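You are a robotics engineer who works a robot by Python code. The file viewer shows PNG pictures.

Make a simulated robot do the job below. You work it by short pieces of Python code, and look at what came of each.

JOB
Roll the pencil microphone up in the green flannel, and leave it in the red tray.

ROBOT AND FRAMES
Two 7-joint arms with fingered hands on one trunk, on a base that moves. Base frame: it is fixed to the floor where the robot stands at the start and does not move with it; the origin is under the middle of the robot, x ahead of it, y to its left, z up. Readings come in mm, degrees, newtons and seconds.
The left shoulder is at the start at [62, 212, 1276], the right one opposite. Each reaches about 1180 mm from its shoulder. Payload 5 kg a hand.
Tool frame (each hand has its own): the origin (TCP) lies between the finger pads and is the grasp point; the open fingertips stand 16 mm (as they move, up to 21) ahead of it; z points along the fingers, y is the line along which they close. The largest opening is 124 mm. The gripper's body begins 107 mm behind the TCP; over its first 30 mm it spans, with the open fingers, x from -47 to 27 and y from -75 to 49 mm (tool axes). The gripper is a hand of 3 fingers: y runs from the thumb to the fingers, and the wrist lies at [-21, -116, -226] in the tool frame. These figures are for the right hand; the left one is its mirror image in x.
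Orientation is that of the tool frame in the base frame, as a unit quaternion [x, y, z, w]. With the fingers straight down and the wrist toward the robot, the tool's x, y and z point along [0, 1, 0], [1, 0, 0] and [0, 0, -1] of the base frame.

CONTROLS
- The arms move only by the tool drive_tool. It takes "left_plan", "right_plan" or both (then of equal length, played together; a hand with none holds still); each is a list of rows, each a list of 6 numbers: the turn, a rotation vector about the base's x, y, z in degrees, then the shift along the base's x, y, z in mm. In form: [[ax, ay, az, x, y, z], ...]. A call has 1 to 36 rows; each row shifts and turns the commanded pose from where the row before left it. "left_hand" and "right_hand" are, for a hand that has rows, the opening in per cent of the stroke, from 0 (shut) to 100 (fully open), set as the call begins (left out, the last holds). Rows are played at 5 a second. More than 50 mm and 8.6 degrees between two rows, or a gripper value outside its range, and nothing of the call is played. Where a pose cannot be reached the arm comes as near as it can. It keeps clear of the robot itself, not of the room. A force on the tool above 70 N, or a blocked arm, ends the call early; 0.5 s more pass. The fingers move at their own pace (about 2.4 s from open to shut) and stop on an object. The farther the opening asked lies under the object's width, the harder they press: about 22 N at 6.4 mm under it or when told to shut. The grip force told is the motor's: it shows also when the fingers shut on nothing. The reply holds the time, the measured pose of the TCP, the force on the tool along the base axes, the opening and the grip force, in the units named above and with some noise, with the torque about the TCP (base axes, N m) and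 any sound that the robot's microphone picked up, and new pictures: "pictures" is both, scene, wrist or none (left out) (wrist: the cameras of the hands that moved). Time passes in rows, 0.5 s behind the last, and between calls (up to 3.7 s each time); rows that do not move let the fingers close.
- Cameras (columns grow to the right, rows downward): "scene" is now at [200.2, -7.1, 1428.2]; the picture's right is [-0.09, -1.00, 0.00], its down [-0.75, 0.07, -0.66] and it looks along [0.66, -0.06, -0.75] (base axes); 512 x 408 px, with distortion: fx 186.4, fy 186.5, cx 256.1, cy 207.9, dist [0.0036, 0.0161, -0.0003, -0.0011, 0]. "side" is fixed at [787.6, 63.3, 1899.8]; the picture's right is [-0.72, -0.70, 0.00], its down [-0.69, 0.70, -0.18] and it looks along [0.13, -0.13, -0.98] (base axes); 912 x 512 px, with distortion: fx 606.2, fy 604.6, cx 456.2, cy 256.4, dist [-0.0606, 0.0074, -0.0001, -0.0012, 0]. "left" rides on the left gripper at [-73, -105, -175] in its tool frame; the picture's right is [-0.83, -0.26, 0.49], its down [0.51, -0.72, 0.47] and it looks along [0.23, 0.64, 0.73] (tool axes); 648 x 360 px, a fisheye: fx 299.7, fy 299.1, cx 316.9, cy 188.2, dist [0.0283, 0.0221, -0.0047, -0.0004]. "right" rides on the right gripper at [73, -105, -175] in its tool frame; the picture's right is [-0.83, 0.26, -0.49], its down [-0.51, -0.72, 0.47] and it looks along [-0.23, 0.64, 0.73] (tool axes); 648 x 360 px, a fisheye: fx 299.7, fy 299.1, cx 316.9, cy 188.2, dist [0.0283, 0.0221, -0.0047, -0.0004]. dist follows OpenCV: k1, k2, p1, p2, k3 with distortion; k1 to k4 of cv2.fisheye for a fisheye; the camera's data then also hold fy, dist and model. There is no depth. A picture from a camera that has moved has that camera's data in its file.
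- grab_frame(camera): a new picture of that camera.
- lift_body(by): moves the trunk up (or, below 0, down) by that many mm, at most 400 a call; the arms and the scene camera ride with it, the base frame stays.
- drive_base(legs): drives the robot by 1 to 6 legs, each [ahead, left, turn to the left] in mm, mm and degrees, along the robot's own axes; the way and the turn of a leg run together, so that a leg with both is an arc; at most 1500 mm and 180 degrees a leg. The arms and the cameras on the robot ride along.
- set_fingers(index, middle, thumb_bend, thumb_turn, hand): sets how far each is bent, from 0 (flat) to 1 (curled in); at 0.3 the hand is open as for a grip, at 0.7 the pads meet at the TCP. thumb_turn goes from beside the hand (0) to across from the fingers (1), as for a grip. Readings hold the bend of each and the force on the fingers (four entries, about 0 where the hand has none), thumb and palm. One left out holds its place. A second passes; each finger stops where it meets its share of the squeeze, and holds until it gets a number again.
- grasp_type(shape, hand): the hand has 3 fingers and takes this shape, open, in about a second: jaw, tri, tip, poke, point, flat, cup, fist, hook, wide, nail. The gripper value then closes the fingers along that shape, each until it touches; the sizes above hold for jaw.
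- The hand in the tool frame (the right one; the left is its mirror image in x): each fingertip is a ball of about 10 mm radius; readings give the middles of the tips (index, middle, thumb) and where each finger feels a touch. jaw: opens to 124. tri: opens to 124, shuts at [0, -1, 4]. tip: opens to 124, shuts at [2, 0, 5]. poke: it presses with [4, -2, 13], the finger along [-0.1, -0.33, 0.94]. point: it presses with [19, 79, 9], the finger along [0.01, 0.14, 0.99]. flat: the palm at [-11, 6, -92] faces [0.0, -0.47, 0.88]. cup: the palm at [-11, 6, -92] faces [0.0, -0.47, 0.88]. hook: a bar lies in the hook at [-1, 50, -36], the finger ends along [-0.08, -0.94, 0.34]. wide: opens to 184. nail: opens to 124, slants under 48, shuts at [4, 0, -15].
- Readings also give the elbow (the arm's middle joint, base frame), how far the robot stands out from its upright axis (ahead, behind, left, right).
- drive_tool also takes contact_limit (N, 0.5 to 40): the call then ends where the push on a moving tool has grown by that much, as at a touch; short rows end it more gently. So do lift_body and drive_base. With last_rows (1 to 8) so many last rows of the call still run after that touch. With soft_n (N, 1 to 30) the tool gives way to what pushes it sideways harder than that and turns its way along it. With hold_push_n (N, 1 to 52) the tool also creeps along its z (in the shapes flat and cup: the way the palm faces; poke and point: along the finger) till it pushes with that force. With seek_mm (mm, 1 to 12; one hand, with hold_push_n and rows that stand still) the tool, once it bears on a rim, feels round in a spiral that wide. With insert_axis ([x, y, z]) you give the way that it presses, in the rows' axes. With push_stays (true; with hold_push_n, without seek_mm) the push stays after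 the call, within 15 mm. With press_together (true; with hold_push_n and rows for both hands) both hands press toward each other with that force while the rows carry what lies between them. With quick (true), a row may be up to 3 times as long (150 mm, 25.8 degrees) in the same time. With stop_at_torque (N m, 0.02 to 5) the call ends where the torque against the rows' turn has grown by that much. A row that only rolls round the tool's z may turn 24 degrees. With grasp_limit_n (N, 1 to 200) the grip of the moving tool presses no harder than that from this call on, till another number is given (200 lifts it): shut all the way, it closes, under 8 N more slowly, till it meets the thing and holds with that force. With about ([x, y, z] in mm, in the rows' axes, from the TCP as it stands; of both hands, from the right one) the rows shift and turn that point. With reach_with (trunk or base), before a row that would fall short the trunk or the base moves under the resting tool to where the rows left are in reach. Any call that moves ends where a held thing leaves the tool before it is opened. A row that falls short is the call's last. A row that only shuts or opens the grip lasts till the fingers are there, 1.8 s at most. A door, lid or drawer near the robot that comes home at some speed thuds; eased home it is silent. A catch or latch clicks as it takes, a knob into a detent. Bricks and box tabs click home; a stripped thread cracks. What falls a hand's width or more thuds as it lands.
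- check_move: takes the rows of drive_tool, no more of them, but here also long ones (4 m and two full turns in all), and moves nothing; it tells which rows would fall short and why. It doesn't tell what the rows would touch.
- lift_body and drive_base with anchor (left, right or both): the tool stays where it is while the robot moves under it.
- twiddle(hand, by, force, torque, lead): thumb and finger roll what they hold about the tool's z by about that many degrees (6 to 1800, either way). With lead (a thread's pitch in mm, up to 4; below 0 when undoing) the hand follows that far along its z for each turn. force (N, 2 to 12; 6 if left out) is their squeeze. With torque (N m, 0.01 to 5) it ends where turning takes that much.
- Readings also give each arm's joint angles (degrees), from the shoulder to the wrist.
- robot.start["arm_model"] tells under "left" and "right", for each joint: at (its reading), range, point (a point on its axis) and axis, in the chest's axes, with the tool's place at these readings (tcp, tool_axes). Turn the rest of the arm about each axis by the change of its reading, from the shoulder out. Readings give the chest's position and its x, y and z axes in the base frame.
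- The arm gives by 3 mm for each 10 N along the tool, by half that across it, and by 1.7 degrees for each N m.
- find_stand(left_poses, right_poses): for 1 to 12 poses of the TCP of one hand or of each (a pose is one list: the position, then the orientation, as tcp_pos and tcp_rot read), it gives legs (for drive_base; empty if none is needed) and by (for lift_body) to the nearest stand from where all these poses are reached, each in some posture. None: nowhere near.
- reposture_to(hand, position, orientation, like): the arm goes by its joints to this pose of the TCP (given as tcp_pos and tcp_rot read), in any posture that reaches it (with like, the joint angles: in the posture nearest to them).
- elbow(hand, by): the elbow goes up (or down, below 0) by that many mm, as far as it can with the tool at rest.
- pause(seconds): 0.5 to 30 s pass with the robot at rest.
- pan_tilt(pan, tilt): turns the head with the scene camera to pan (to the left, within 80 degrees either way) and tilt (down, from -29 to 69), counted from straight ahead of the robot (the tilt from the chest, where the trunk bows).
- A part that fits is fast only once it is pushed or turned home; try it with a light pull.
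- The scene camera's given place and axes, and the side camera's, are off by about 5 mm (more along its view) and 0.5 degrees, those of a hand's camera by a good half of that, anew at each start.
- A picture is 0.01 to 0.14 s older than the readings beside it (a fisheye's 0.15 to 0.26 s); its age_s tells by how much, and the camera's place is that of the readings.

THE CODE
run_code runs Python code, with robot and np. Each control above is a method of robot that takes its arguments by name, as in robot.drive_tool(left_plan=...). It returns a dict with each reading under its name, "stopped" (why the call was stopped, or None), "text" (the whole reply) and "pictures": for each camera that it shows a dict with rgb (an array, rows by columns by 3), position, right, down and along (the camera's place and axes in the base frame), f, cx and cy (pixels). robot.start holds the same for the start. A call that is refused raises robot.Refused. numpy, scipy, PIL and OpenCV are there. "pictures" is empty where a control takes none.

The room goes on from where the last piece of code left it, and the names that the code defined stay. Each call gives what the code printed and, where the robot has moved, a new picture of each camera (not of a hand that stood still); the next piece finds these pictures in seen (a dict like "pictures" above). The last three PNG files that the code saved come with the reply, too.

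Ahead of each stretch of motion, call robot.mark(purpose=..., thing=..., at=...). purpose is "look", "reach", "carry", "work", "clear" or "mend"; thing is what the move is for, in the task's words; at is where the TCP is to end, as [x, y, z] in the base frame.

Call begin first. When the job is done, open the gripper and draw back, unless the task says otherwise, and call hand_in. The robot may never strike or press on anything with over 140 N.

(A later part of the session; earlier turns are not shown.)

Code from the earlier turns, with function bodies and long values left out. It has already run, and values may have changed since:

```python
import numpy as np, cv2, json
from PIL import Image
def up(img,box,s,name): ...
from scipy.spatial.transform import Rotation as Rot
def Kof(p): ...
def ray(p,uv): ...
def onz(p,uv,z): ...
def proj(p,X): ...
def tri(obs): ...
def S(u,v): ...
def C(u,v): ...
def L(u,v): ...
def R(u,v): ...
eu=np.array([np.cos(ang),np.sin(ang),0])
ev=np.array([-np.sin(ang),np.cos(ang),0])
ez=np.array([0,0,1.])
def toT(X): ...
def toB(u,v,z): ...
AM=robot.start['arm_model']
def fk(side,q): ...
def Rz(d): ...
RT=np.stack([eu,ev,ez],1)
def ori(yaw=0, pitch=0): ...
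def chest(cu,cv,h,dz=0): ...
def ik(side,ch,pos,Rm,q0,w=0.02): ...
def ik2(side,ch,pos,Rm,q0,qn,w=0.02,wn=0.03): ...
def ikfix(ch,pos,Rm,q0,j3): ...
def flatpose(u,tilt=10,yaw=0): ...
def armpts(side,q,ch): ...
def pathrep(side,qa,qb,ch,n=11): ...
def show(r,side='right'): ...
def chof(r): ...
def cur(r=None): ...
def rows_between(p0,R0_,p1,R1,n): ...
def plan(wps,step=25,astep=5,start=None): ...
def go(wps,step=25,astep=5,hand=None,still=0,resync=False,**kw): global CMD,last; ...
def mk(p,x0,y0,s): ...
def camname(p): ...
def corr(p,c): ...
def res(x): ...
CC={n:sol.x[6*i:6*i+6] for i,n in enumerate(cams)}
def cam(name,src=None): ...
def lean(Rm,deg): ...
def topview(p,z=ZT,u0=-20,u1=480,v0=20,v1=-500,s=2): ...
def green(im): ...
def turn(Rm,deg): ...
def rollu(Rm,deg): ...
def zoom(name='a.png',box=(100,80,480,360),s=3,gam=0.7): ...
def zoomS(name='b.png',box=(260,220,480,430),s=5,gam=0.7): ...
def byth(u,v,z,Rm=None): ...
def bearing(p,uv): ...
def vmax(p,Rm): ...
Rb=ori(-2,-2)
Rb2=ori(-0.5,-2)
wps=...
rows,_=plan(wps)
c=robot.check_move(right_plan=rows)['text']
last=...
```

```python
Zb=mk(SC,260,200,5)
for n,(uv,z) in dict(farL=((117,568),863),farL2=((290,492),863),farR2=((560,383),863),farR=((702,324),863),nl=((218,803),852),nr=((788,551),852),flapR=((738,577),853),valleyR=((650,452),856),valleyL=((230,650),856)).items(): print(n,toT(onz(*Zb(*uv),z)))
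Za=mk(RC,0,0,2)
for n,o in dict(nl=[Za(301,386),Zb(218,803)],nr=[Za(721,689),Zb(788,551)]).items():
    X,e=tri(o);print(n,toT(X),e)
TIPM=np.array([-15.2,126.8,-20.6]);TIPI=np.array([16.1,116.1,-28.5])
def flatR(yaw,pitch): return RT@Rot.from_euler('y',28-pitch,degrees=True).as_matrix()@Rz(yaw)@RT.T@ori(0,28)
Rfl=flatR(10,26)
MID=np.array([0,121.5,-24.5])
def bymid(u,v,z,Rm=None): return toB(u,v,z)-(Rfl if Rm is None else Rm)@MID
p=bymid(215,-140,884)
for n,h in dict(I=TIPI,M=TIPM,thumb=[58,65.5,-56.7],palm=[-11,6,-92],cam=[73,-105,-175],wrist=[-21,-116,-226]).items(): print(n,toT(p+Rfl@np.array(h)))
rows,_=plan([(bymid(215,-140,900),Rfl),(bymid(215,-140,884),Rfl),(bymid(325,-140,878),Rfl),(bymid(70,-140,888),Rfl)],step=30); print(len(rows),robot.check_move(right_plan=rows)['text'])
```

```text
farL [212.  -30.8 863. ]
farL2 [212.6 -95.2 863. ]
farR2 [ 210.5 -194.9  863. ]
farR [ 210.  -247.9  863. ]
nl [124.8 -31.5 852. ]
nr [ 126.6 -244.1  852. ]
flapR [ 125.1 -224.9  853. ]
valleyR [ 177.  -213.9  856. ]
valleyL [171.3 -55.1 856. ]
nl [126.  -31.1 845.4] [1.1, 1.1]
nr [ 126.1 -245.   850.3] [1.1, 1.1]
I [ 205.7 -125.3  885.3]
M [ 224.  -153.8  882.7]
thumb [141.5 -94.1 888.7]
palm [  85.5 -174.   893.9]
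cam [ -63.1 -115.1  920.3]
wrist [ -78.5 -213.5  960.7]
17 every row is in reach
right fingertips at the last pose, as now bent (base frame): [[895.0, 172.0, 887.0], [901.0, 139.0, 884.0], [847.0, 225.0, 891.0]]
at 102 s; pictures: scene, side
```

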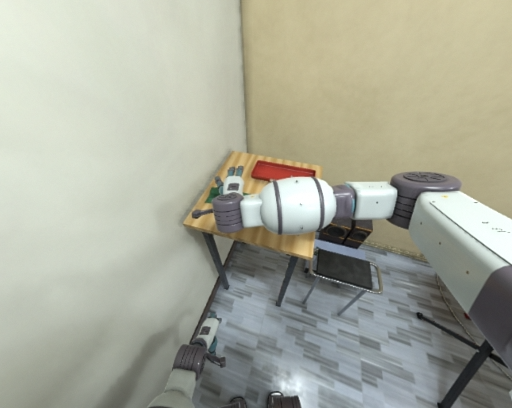

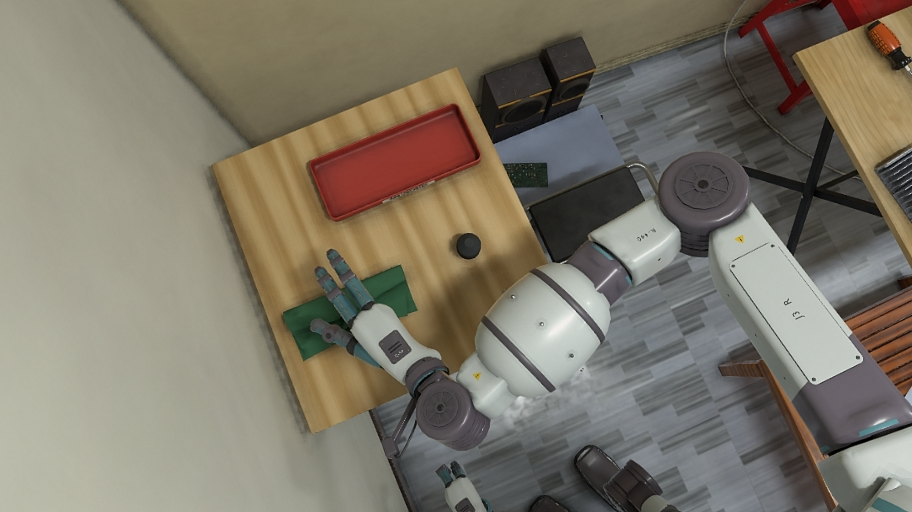

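```python
robot.mark(purpose="reach",thing="pencil microphone in the green flannel",at=bymid(214,-132,884).round().tolist())
go([(bymid(214,-132,893),Rfl,5)])
rows,_=plan([(bymid(214,-132,877),Rfl,6)])
last=robot.drive_tool(right_plan=rows,contact_limit=3); show(last); CMD=[cur()[0],Rfl]
def midT(): p,Rm=cur(); return toT(p+Rm@MID)
print('mid',midT(),np.array(last['right_moment'])@RT*1000,[l for l in last['text'].split('\n') if 'touch' in l])
zoom(box=(100,60,480,360),s=3,gam=0.7); zoomS(box=(260,200,480,410))
```

```text
stopped: None t 103.5
 tcpT [ 117.7 -149.5  813.8] F [-0.4  1.2  1.5] w 0.0 grip 0.0 ff [0.0, 0.0, 0.0, 0.0, 0.0, 0.1]
 q [85.4, 22.3, -98.2, 106.6, -2.4, -95.3, 104.0] elbowT [  49.1 -620.9 1057.9] bend [0.0, 0.0, 0.7, 0.01]
 tipsT [array([ 207.2, -118.7,  892.3]), array([ 226.7, -146.2,  892.5]), array([144.3, -94.2, 896.5])]
["right joints allow a turn about the tool's z of: [90.0, -110.0]"]
stopped: None t 105.1
 tcpT [ 117.8 -147.5  800.1] F [-0.5  0.7  0.4] w 0.0 grip 0.0 ff [0.1, 0.1, 0.0, 0.0, 0.1, 0.1]
 q [84.2, 22.1, -98.5, 105.3, -3.6, -94.3, 104.5] elbowT [  43.3 -620.3 1045.8] bend [0.0, 0.0, 0.7, 0.01]
 tipsT [array([ 207.6, -116.8,  879.9]), array([ 226.7, -144.5,  878.9]), array([144.3, -92.5, 883. ])]
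mid [ 214.8 -131.6  875.5] [ 20.6 -24.    0. ] []
at 105 s; pictures: scene, right, side, a.png, b.png
```

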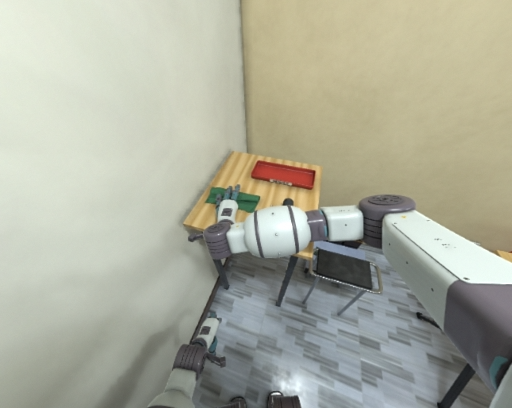

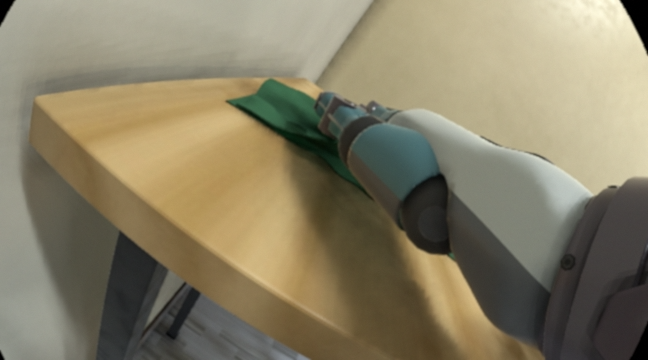

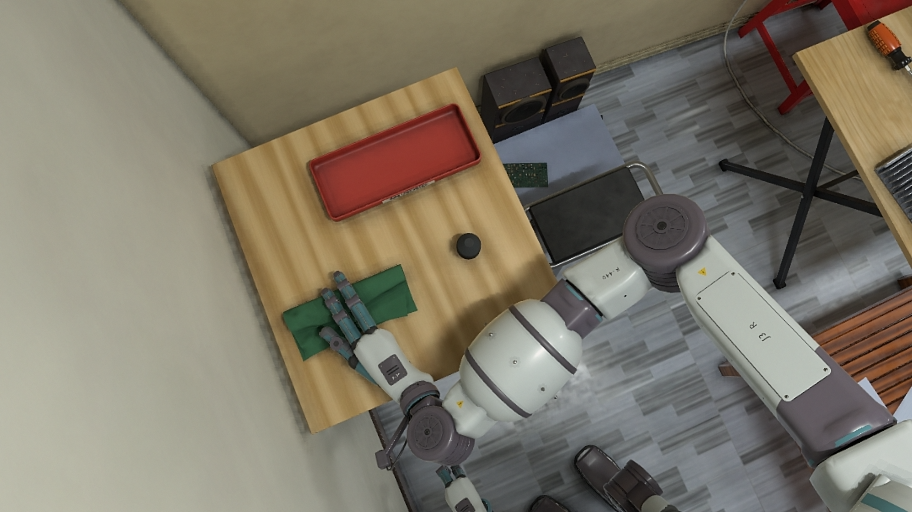

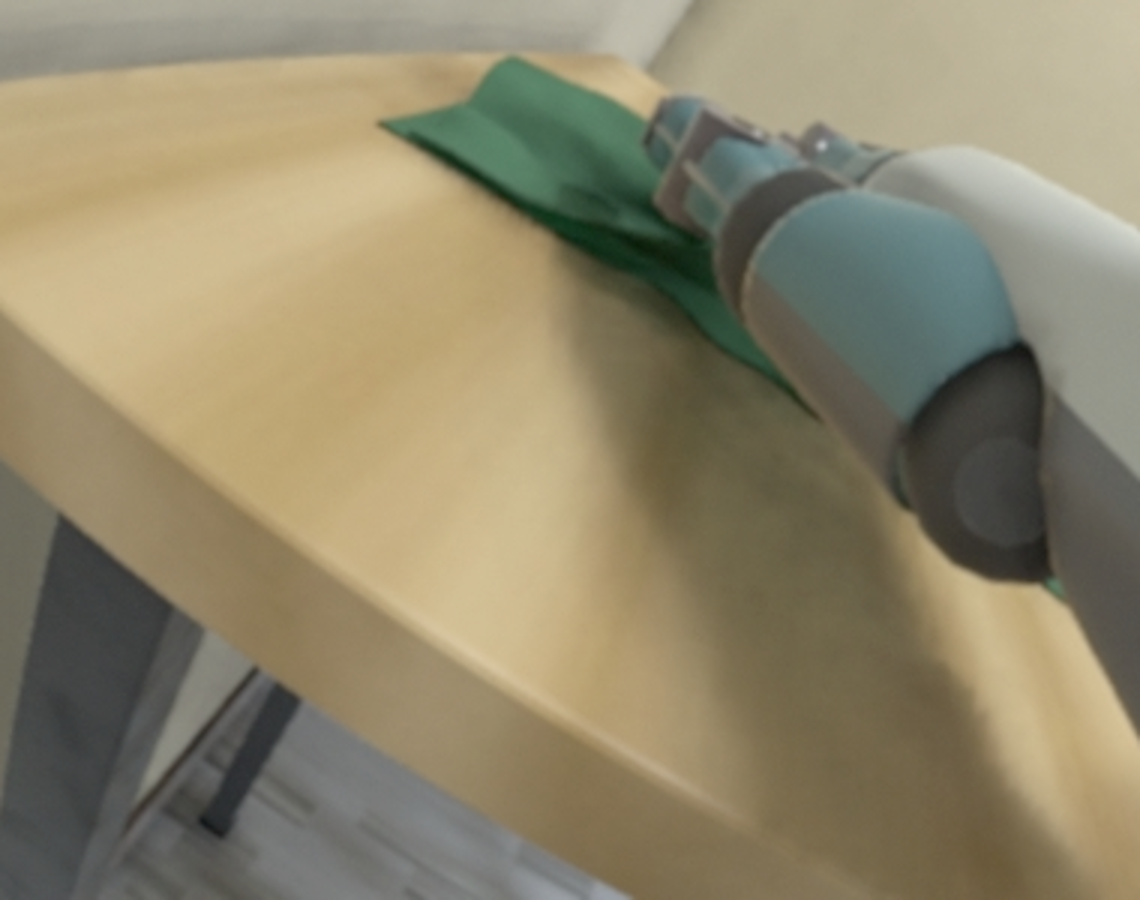

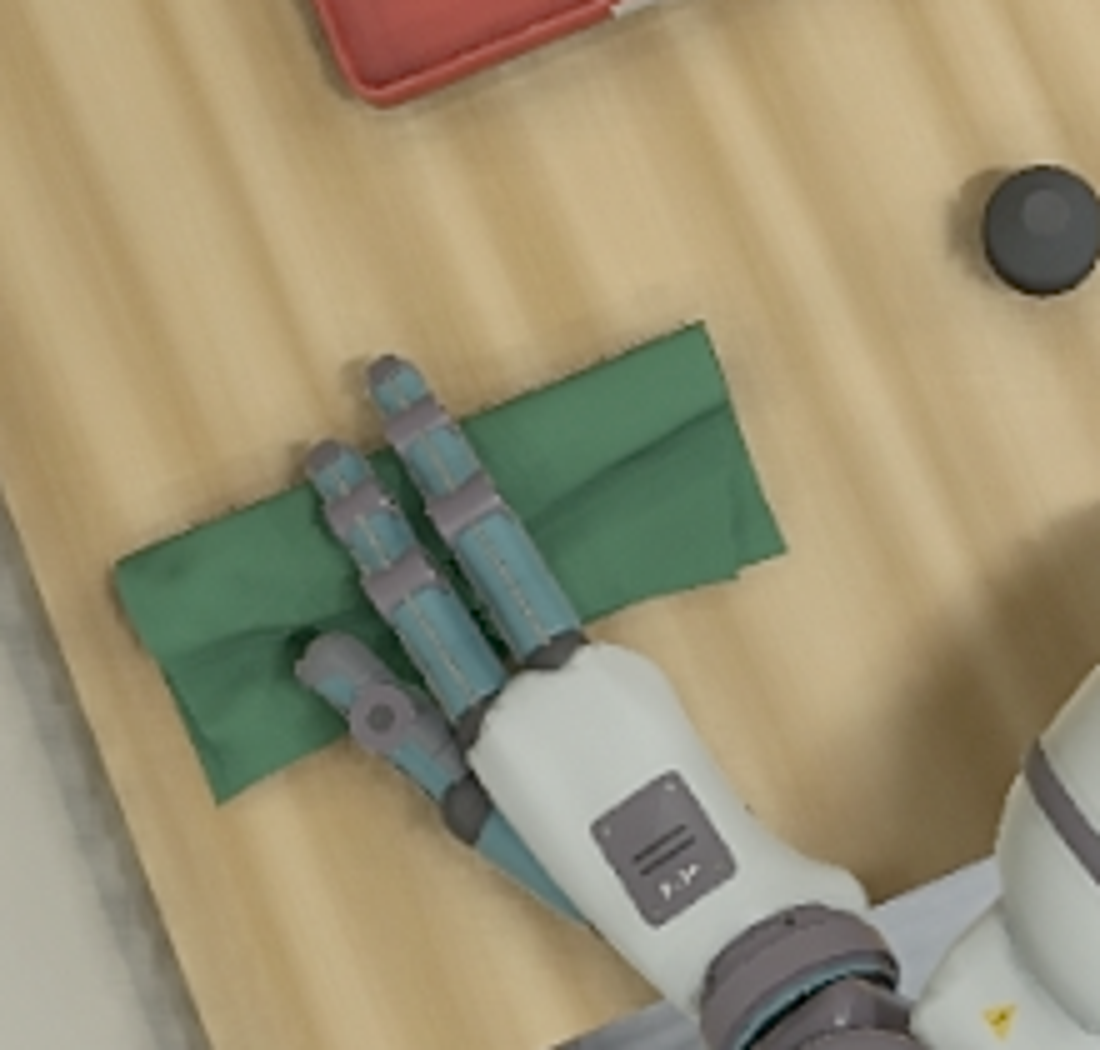

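```python
print(last['right_fingertips'])
Za=mk(RC,100,60,3)
for uv in[(985,490),(960,575),(880,495),(750,320),(680,230)]:
    o,d=ray(*Za(*uv)); print(uv,[toT(o+d*t).round() for t in(80,100,120,160,200)])
Zb=mk(SC,260,200,5)
X,e=tri([Za(775,245),Zb(465,812)]);print('thumb mcp',toT(X),e)
last=robot.drive_tool(right_plan=[[0.]*6]*5,hold_push_n=4); show(last); CMD=[cur()[0],Rfl]
print('mid',midT(),np.array(last['right_moment'])@RT*1000,[l for l in last['text'].split('\n') if 'touch' in l])
```

```text
[[15.9, 119.2, -30.3], [-14.7, 131.6, -23.5], [50.6, 68.1, -58.4]]
(985, 490) [array([   5., -138.,  890.]), array([  22., -147.,  885.]), array([  40., -155.,  880.]), array([  75., -172.,  871.]), array([ 110., -189.,  862.])]
(960, 575) [array([   1., -140.,  883.]), array([  18., -149.,  877.]), array([  35., -159.,  871.]), array([  68., -177.,  858.]), array([ 101., -195.,  845.])]
(880, 495) [array([   6., -131.,  883.]), array([  23., -138.,  877.]), array([  41., -145.,  871.]), array([  77., -159.,  858.]), array([ 112., -172.,  846.])]
(750, 320) [array([  12., -114.,  888.]), array([  31., -116.,  883.]), array([  50., -118.,  878.]), array([  88., -123.,  867.]), array([ 127., -128.,  857.])]
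(680, 230) [array([  13., -104.,  891.]), array([  32., -104.,  886.]), array([  52., -104.,  882.]), array([  91., -104.,  873.]), array([ 130., -104.,  864.])]
thumb mcp [  85.5 -115.6  881.8] [2.8, 2.8]
stopped: None t 106.7
 tcpT [ 117.9 -149.2  796. ] F [ 0.4 -0.1  2.5] w 119.1 grip 0.1 ff [0.1, 0.0, 0.0, 0.0, 0.0, 0.1]
 q [83.9, 22.0, -98.6, 105.0, -4.1, -94.2, 104.7] elbowT [  42.5 -620.8 1046.2] bend [0.0, 0.0, 0.7, 0.0]
 tipsT [array([ 206.9, -118.7,  876.9]), array([ 226.6, -146.1,  875.2]), array([144.1, -94.1, 879. ])]
mid [ 214.7 -133.2  871.7] [  58.8 -170.4   20. ] []
at 107 s; pictures: scene, right, side
```

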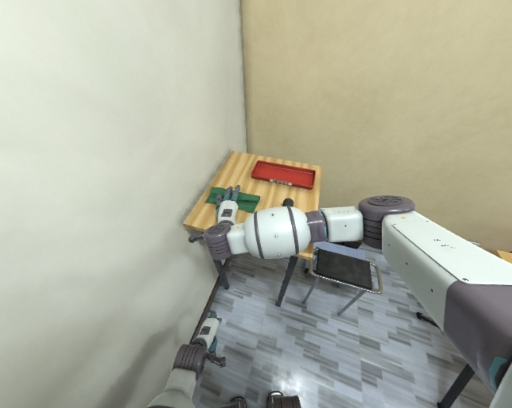

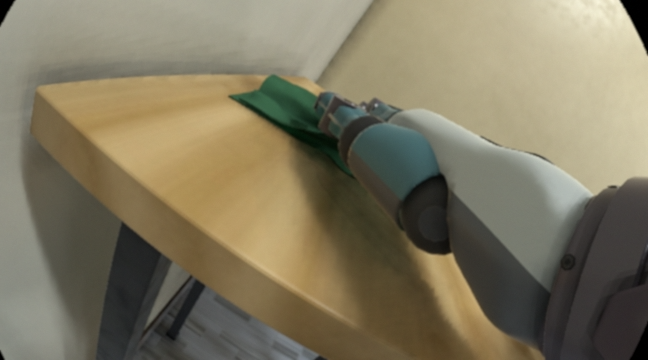

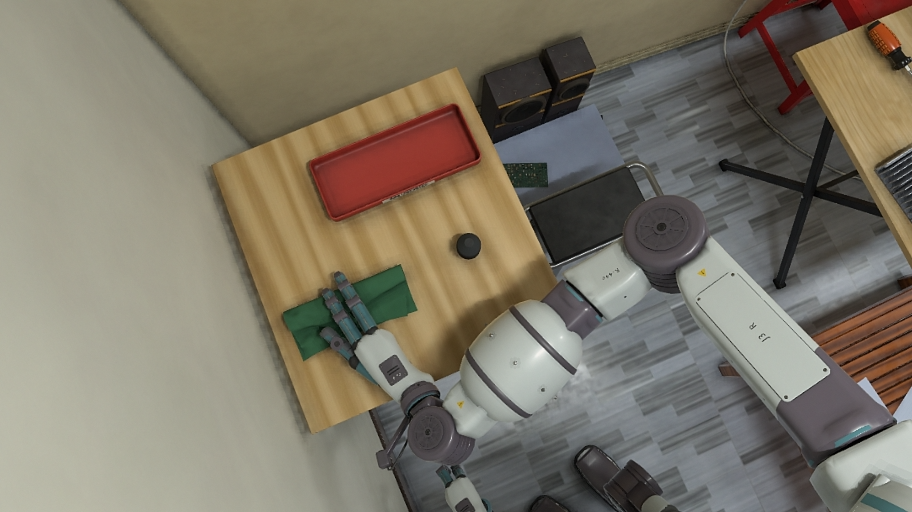

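```python
zoom(box=(300,70,480,270),s=6,gam=0.7); zoomS(box=(305,255,425,415),s=7)
```

```text
at 107 s; pictures: a.png, b.png
```

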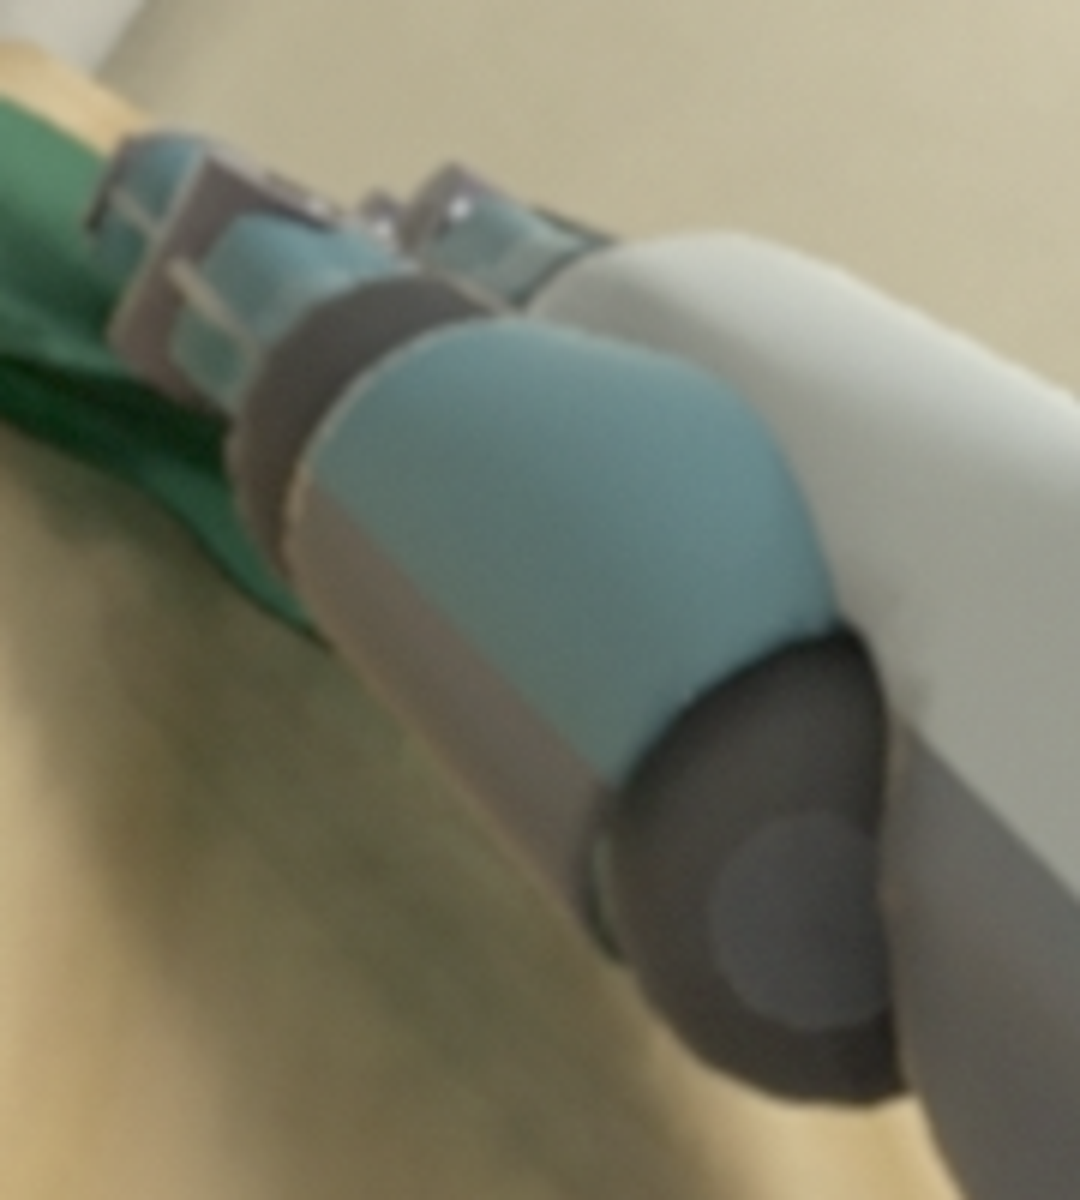

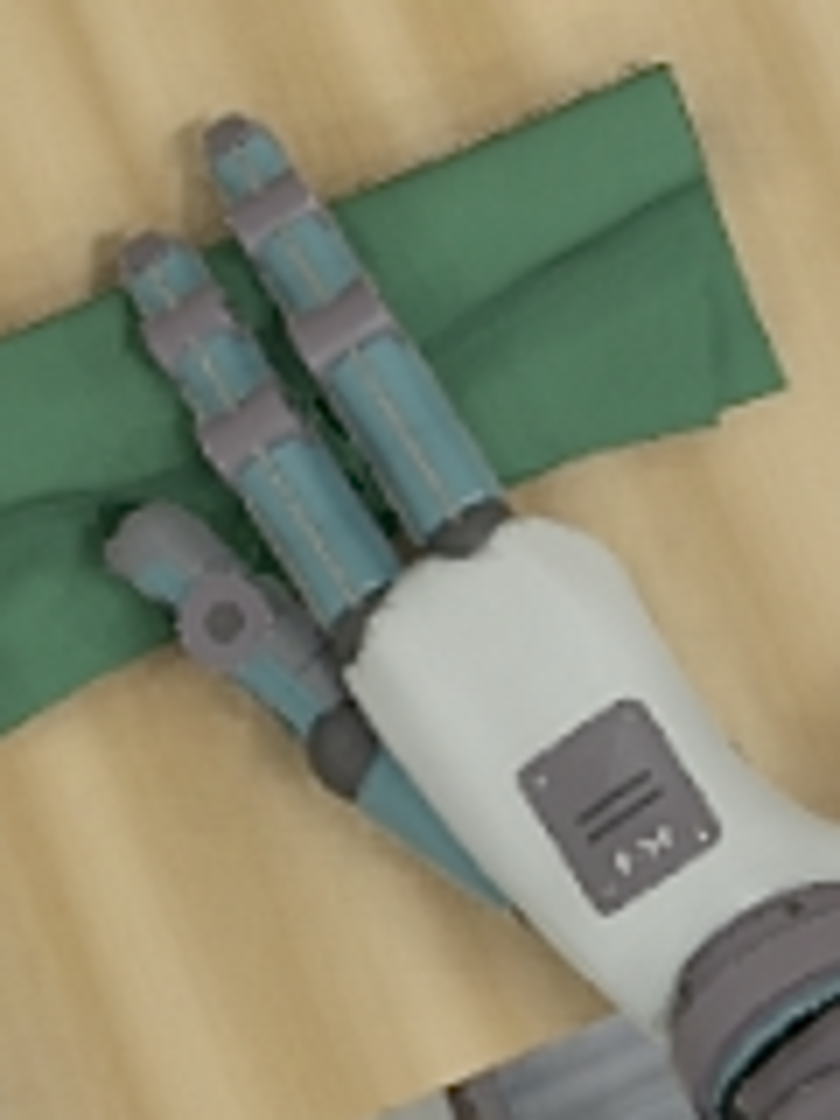

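```python
Za=mk(RC,300,70,6);Zb=mk(SC,305,255,7)
p,Rm=cur()
for n,o in dict(PIP_top_left=[Za(452,165),Zb(212,447)],DIP_top_left=[Za(378,192),Zb(150,340)],MCP_top=[Za(570,215),Zb(365,618)],thumbIP_hub=[Za(300,200),Zb(224,620)],thumbMCP=[Za(380,440),Zb(352,758)]).items():
    X,e=tri(o);print(n,toT(X),e,'tool',Rm.T@(X-p))
for t in last['right_fingertips']:
    X=p+Rm@np.array(t); print('tip',toT(X),(proj(SC,X)[0]-[305,255]+.5)*7,(proj(RC,X)[0]-[300,70]+.5)*6)
# thumb root: a ball of about 17 mm radius
o,d=ray(*Za(850,865)); o2,d2=ray(*Za(850,1103)); a=np.arccos(d@d2); print('root dist',17/np.sin(a),toT(o+d*17/np.sin(a)),toT(o+d*20/np.sin(a)))
```

```text
PIP_top_left [ 161.7 -116.8  901.5] [1.3, 1.3] tool [ 25.5  90.3 -72.9]
DIP_top_left [ 193.  -111.7  891.8] [1.9, 1.9] tool [ 25.1 114.3 -50.1]
MCP_top [ 110.5 -130.7  904.8] [3.3, 3.3] tool [ 20.6  44.3 -99.2]
thumbIP_hub [ 124.4 -103.4  890.3] [2.2, 2.2] tool [ 44.9  54.2 -77.9]
thumbMCP [  82.6 -119.1  881.7] [3.5, 3.5] tool [ 36.5  11.2 -89.6]
tip [ 206.9 -118.7  876.9] [177.1 281.2] [351.1 284.8]
tip [ 226.6 -146.1  875.2] [253.2 164.2] [485.2 378.7]
tip [144.1 -94.1 879. ] [176.1 558.9] [174.5 209.5]
root dist 133.32915311451754 [  52.5 -164.9  882. ] [  73.2 -175.2  877.8]
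at 107 s; pictures: none, as the robot has not moved
```

```python
p,Rm=cur()
piv=toB(191,-151,884)
Rr_=Rz(-4)@Rot.from_rotvec(eu*np.radians(16)).as_matrix()
Rfl2=Rr_@Rfl; p2=piv+Rr_@(p-piv)+np.array([0,0,-1.])
for n,h in dict(I=[15.9,119.2,-30.3],M=[-14.7,131.6,-23.5],thumb=[50.6,68.1,-58.4],thumbIP=[44,50,-67],palm=[-11,6,-92],palmR=[-37,6,-92],cam=[73,-105,-175],wrist=[-21,-116,-226]).items(): print(n,toT(p2+Rfl2@np.array(h)))
rows,_=plan([(p2,Rfl2,4),(p2+eu*116-ez*6,Rfl2,6),(p2-eu*160+ez*8,Rfl2,10)]); c=robot.check_move(right_plan=rows)['text']; print(c)
def rep():
    p,Rm=cur(); F=np.array(last['right_ft_force']); M=np.array(last['right_moment'])*1000
    FT=F@RT; MT=M@RT; pT=toT(p); dz=875-pT[2]
    if FT[2]>1: print('  contact at u %.0f v %.0f'%(pT[0]+(dz*FT[0]-MT[1])/FT[2],pT[1]+(MT[0]+dz*FT[1])/FT[2]))
if c.startswith('every'):
    robot.mark(purpose="work",thing="roll the pencil microphone back to shorten the flap",at=(p2+eu*116-ez*6).round().tolist())
    go([(p2,Rfl2,4)],still=2,hold_push_n=4); CMD=[cur()[0],Rfl2]; rep()
    go([(CMD[0]+eu*58-ez*3.5,Rfl2,9)],still=1,hold_push_n=4); CMD=[cur()[0],Rfl2]; rep()
    zoom(box=(160,30,480,270),s=4,gam=0.7); zoomS(box=(260,190,480,400))
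```

```text
I [ 210.  -118.   884.1]
M [ 227.3 -145.6  875.7]
thumb [148.3 -91.3 893.7]
thumbIP [129.1 -99.5 890.7]
palm [  84.7 -157.9  876. ]
palmR [  87.5 -182.7  868.8]
cam [-60.1 -98.2 917.6]
wrist [ -82.9 -202.6  929.4]
every row is in reach
right fingertips at the last pose, as now bent (base frame): [[886.0, 183.0, 892.0], [891.0, 151.0, 883.0], [840.0, 231.0, 901.0]]
stopped: None t 108.8
 tcpT [ 119.5 -118.4  795.8] F [ 0.3 -0.3  1.2] w 119.1 grip 0.1 ff [0.1, 0.0, 0.0, 0.0, 0.1, 0.1]
 q [78.9, 21.3, -95.2, 102.7, -12.9, -90.8, 117.5] elbowT [  20.4 -624.6 1013.8] bend [0.01, 0.0, 0.7, 0.0]
 tipsT [array([ 208.1, -116.9,  881.2]), array([ 225.8, -144.7,  874.1]), array([147. , -89.8, 890.8])]
["right joints allow a turn about the tool's z of: [120.0, -360.0]"]
  contact at u 255 v -173
stopped: None t 111.1
 tcpT [ 177.3 -117.   792.6] F [ 0.3 -0.2  2.6] w 119.1 grip 0.0 ff [0.0, 0.0, 0.0, 0.0, 0.1, 0.0]
 q [79.5, 22.4, -92.4, 97.4, -11.4, -83.7, 116.1] elbowT [  27.4 -627.6 1024.5] bend [0.01, 0.0, 0.7, 0.0]
 tipsT [array([ 266.4, -115.2,  877.5]), array([ 283. , -142. ,  868.3]), array([205.4, -88.2, 887.4])]
["right joints allow a turn about the tool's z of: [100.0, -360.0]"]
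  contact at u 214 v -170
at 111 s; pictures: scene, right, side, a.png, b.png
```

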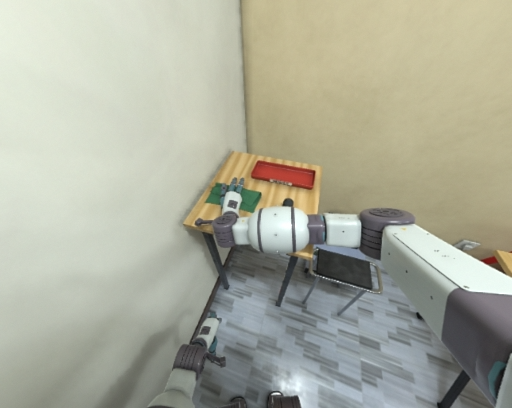

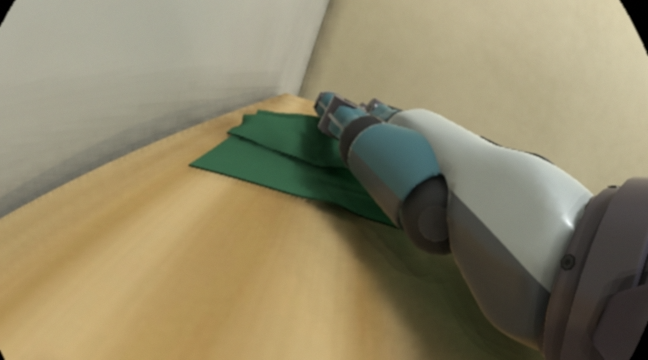

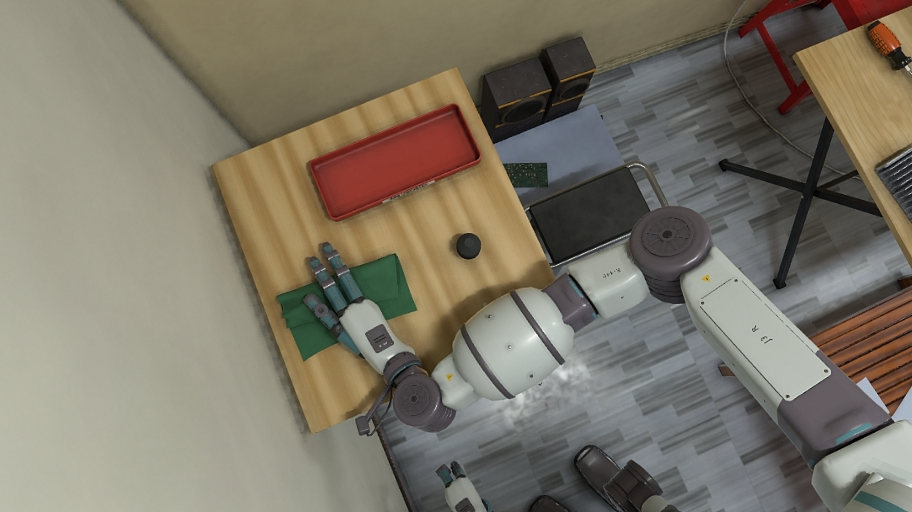

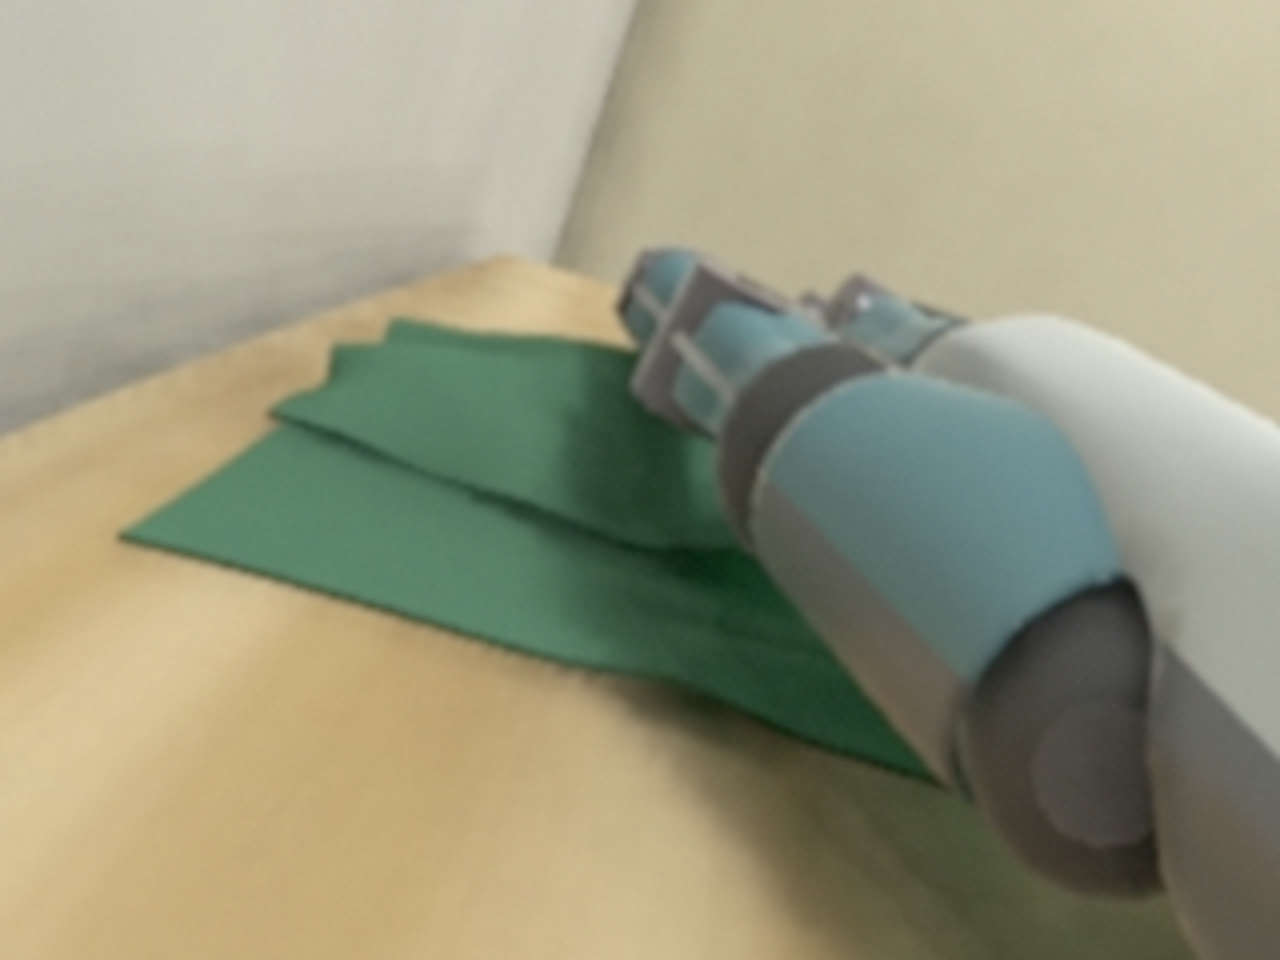

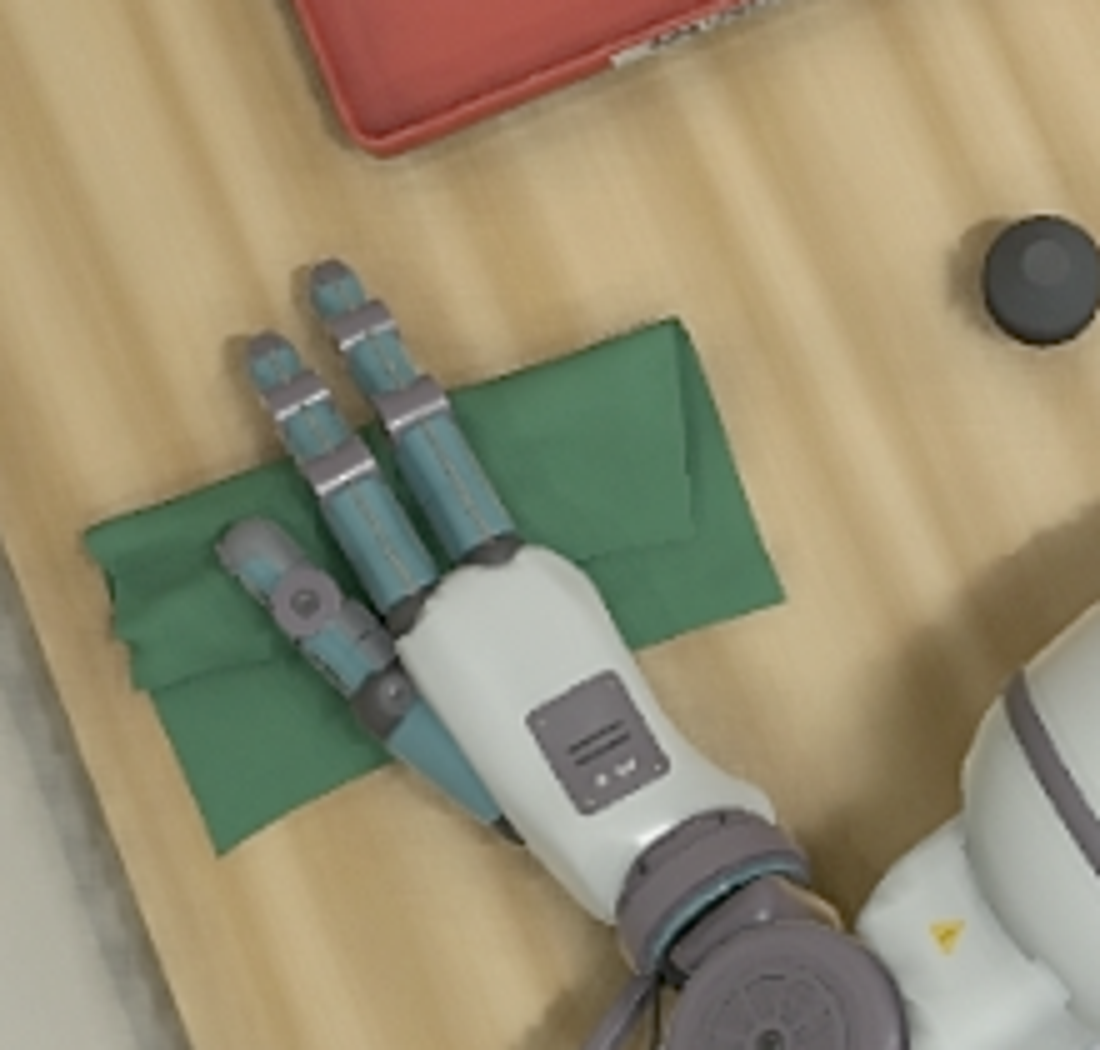

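```python
Zb=mk(SC,260,190,5)
for n,(uv,z) in dict(farL=((85,530),863),farL2=((270,464),863),farR2=((480,382),863),farR=((680,315),863),nl=((218,855),851),nr=((785,600),851),leadR=((693,538),854),leadR2=((570,558),854),leadL=((135,688),854),leadL2=((270,662),854)).items(): print(n,toT(onz(*Zb(*uv),z)))
q=np.array(last['right_joint angles']); pp,hp,_=armpts('right',q,chof(last)); print([toT(x).round() for x in pp[3:]])
```

```text
farL [245.  -31.4 863. ]
farL2 [240.7 -98.7 863. ]
farR2 [ 238.3 -176.2  863. ]
farR [ 232.3 -248.9  863. ]
nl [124.3 -31.1 851. ]
nr [ 127.4 -243.3  851. ]
leadR [ 159.7 -222.6  854. ]
leadR2 [ 170.3 -180.9  854. ]
leadL [188.6 -25.9 854. ]
leadL2 [178.3 -72.1 854. ]
[array([  27., -629., 1020.]), array([  31., -490.,  975.]), array([ -26., -201.,  921.]), array([  24., -189.,  900.])]
at 111 s; pictures: none, as the robot has not moved
```

```python
chn=chof(last); pw=pp[5]
# joint 6 axis now
def axes_now(q,ch):
    m=AM['right']; Rm=np.eye(3); out=[]
    for i in range(7):
        a=np.array(m['axis'][i]); a=a/np.linalg.norm(a); out.append(ch[1]@Rm@a)
        Rm=Rm@Rot.from_rotvec(a*np.radians(q[i]-m['at'][i])).as_matrix()
    return out
a6=axes_now(q,chn)[5]; print('a6',a6@RT*100)
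p,Rm=cur(); pw=p+Rm@np.array([-21,-116,-226]); print(toT(pw))
g=robot.grab_frame(camera='scene')['pictures']['scene']; GC=corr(g,CC['scene'])
if a6[2]<0:a6=-a6
for name,cm,box,s in(('a.png',SC,(350,330,520,450),7),('b.png',GC,(180,190,300,280),10)):
    im=np.array(Image.fromarray(cm['rgb'][box[1]:box[3],box[0]:box[2]]).resize(((box[2]-box[0])*s,(box[3]-box[1])*s),Image.BICUBIC))
    e1=np.cross(a6,ez);e1/=np.linalg.norm(e1);e2=np.cross(a6,e1)
    for h,col in((44,(255,0,0)),(-44,(255,255,0))):
        for t in np.linspace(0,6.28,40):
            uv=(proj(cm,pw+a6*h+40*(np.cos(t)*e1+np.sin(t)*e2))[0]-box[:2]+.5)*s
            cv2.circle(im,(int(uv[0]),int(uv[1])),3,col,-1)
    Image.fromarray(im).save(name)
print('lowest',pw[2]-44*a6[2]-40*np.sqrt(1-a6[2]**2))
```

```text
a6 [34.1 23.6 91. ]
[ -25.6 -200.2  922.5]
lowest 865.9194309458654
at 111 s; pictures: a.png, b.png
```

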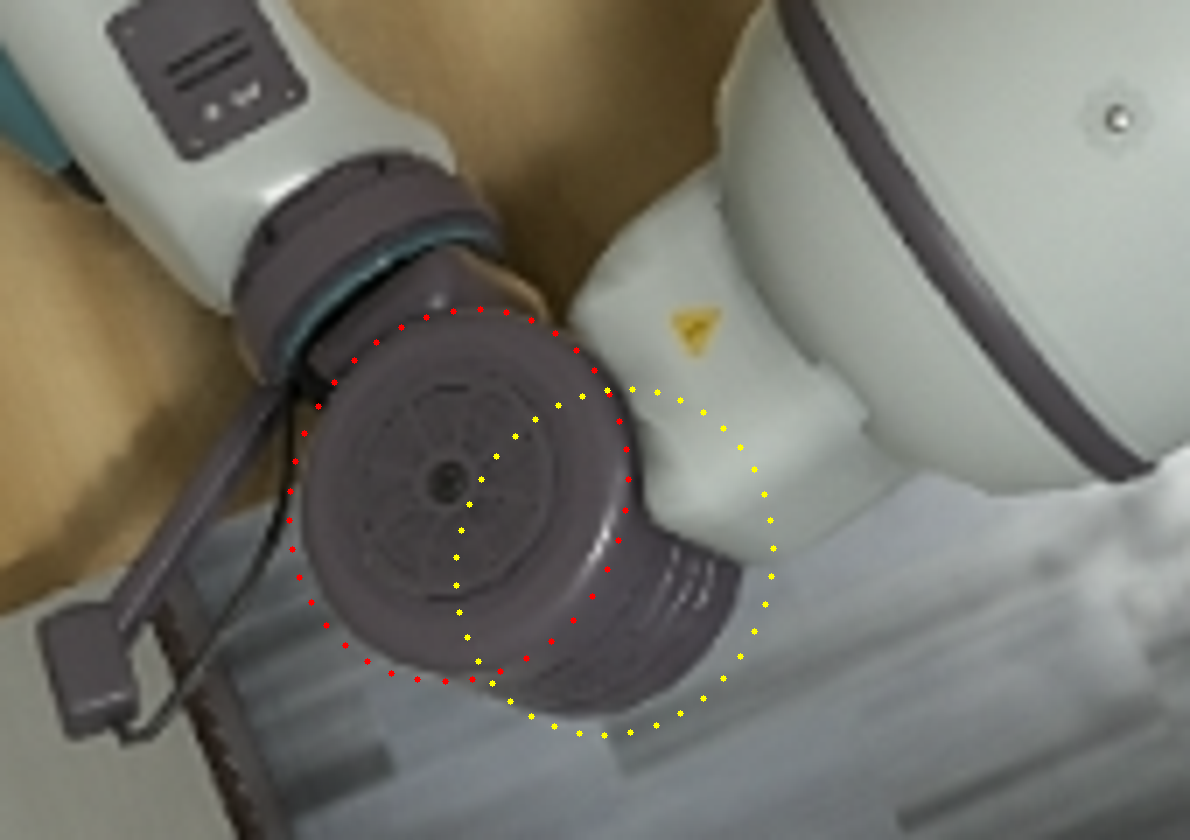

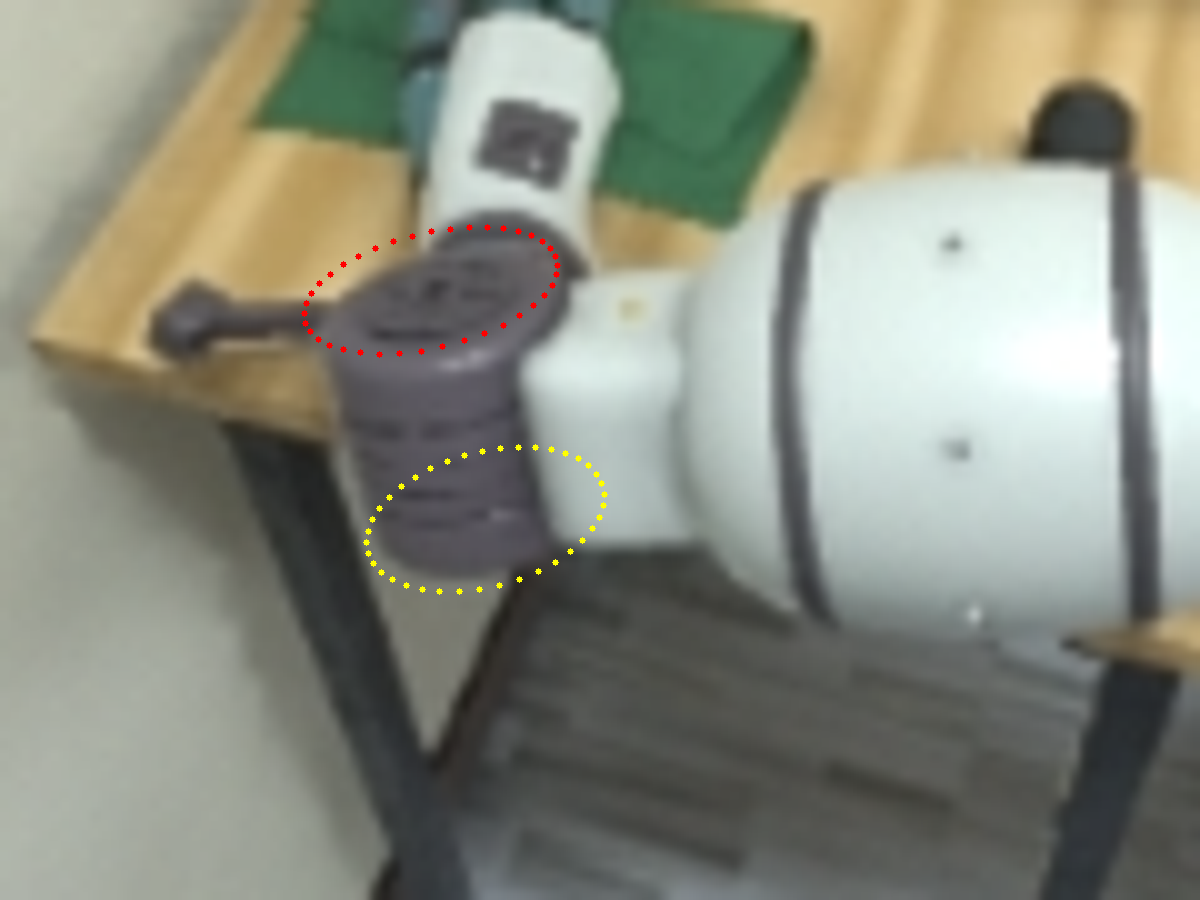

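```python
def tiltabout(piv,deg,p,Rm):
    Rt=Rot.from_rotvec(ev*np.radians(deg)).as_matrix(); return piv+Rt@(p-piv),Rt@Rm
p3,Rfl3=tiltabout(toB(205,-150,878),0.7,CMD[0],Rfl2)
go([(p3+eu*66-ez*1.5+ev*2,Rfl3,10)],still=2,hold_push_n=4); CMD=[cur()[0],Rfl3]; rep()
zoom(box=(160,30,480,270),s=4,gam=0.7); zoomS(box=(260,190,480,400))
```

```text
stopped: None t 114.4
 tcpT [ 241.6 -114.9  791.8] F [-0.5  0.8  6. ] w 119.1 grip 0.0 ff [0.1, 0.1, 0.1, 0.0, 0.1, 0.0]
 q [80.4, 22.6, -89.2, 90.4, -9.3, -75.7, 114.1] elbowT [  31.9 -629.1 1029.1] bend [0.01, 0.0, 0.32, 0.0]
 tipsT [array([ 331.7, -113.5,  875.7]), array([ 348.9, -140.5,  867.2]), array([270.1, -82.9, 887.2])]
["right joints allow a turn about the tool's z of: [140.0, -360.0]"]
  contact at u 249 v -100
at 114 s; pictures: scene, right, side, a.png, b.png
```

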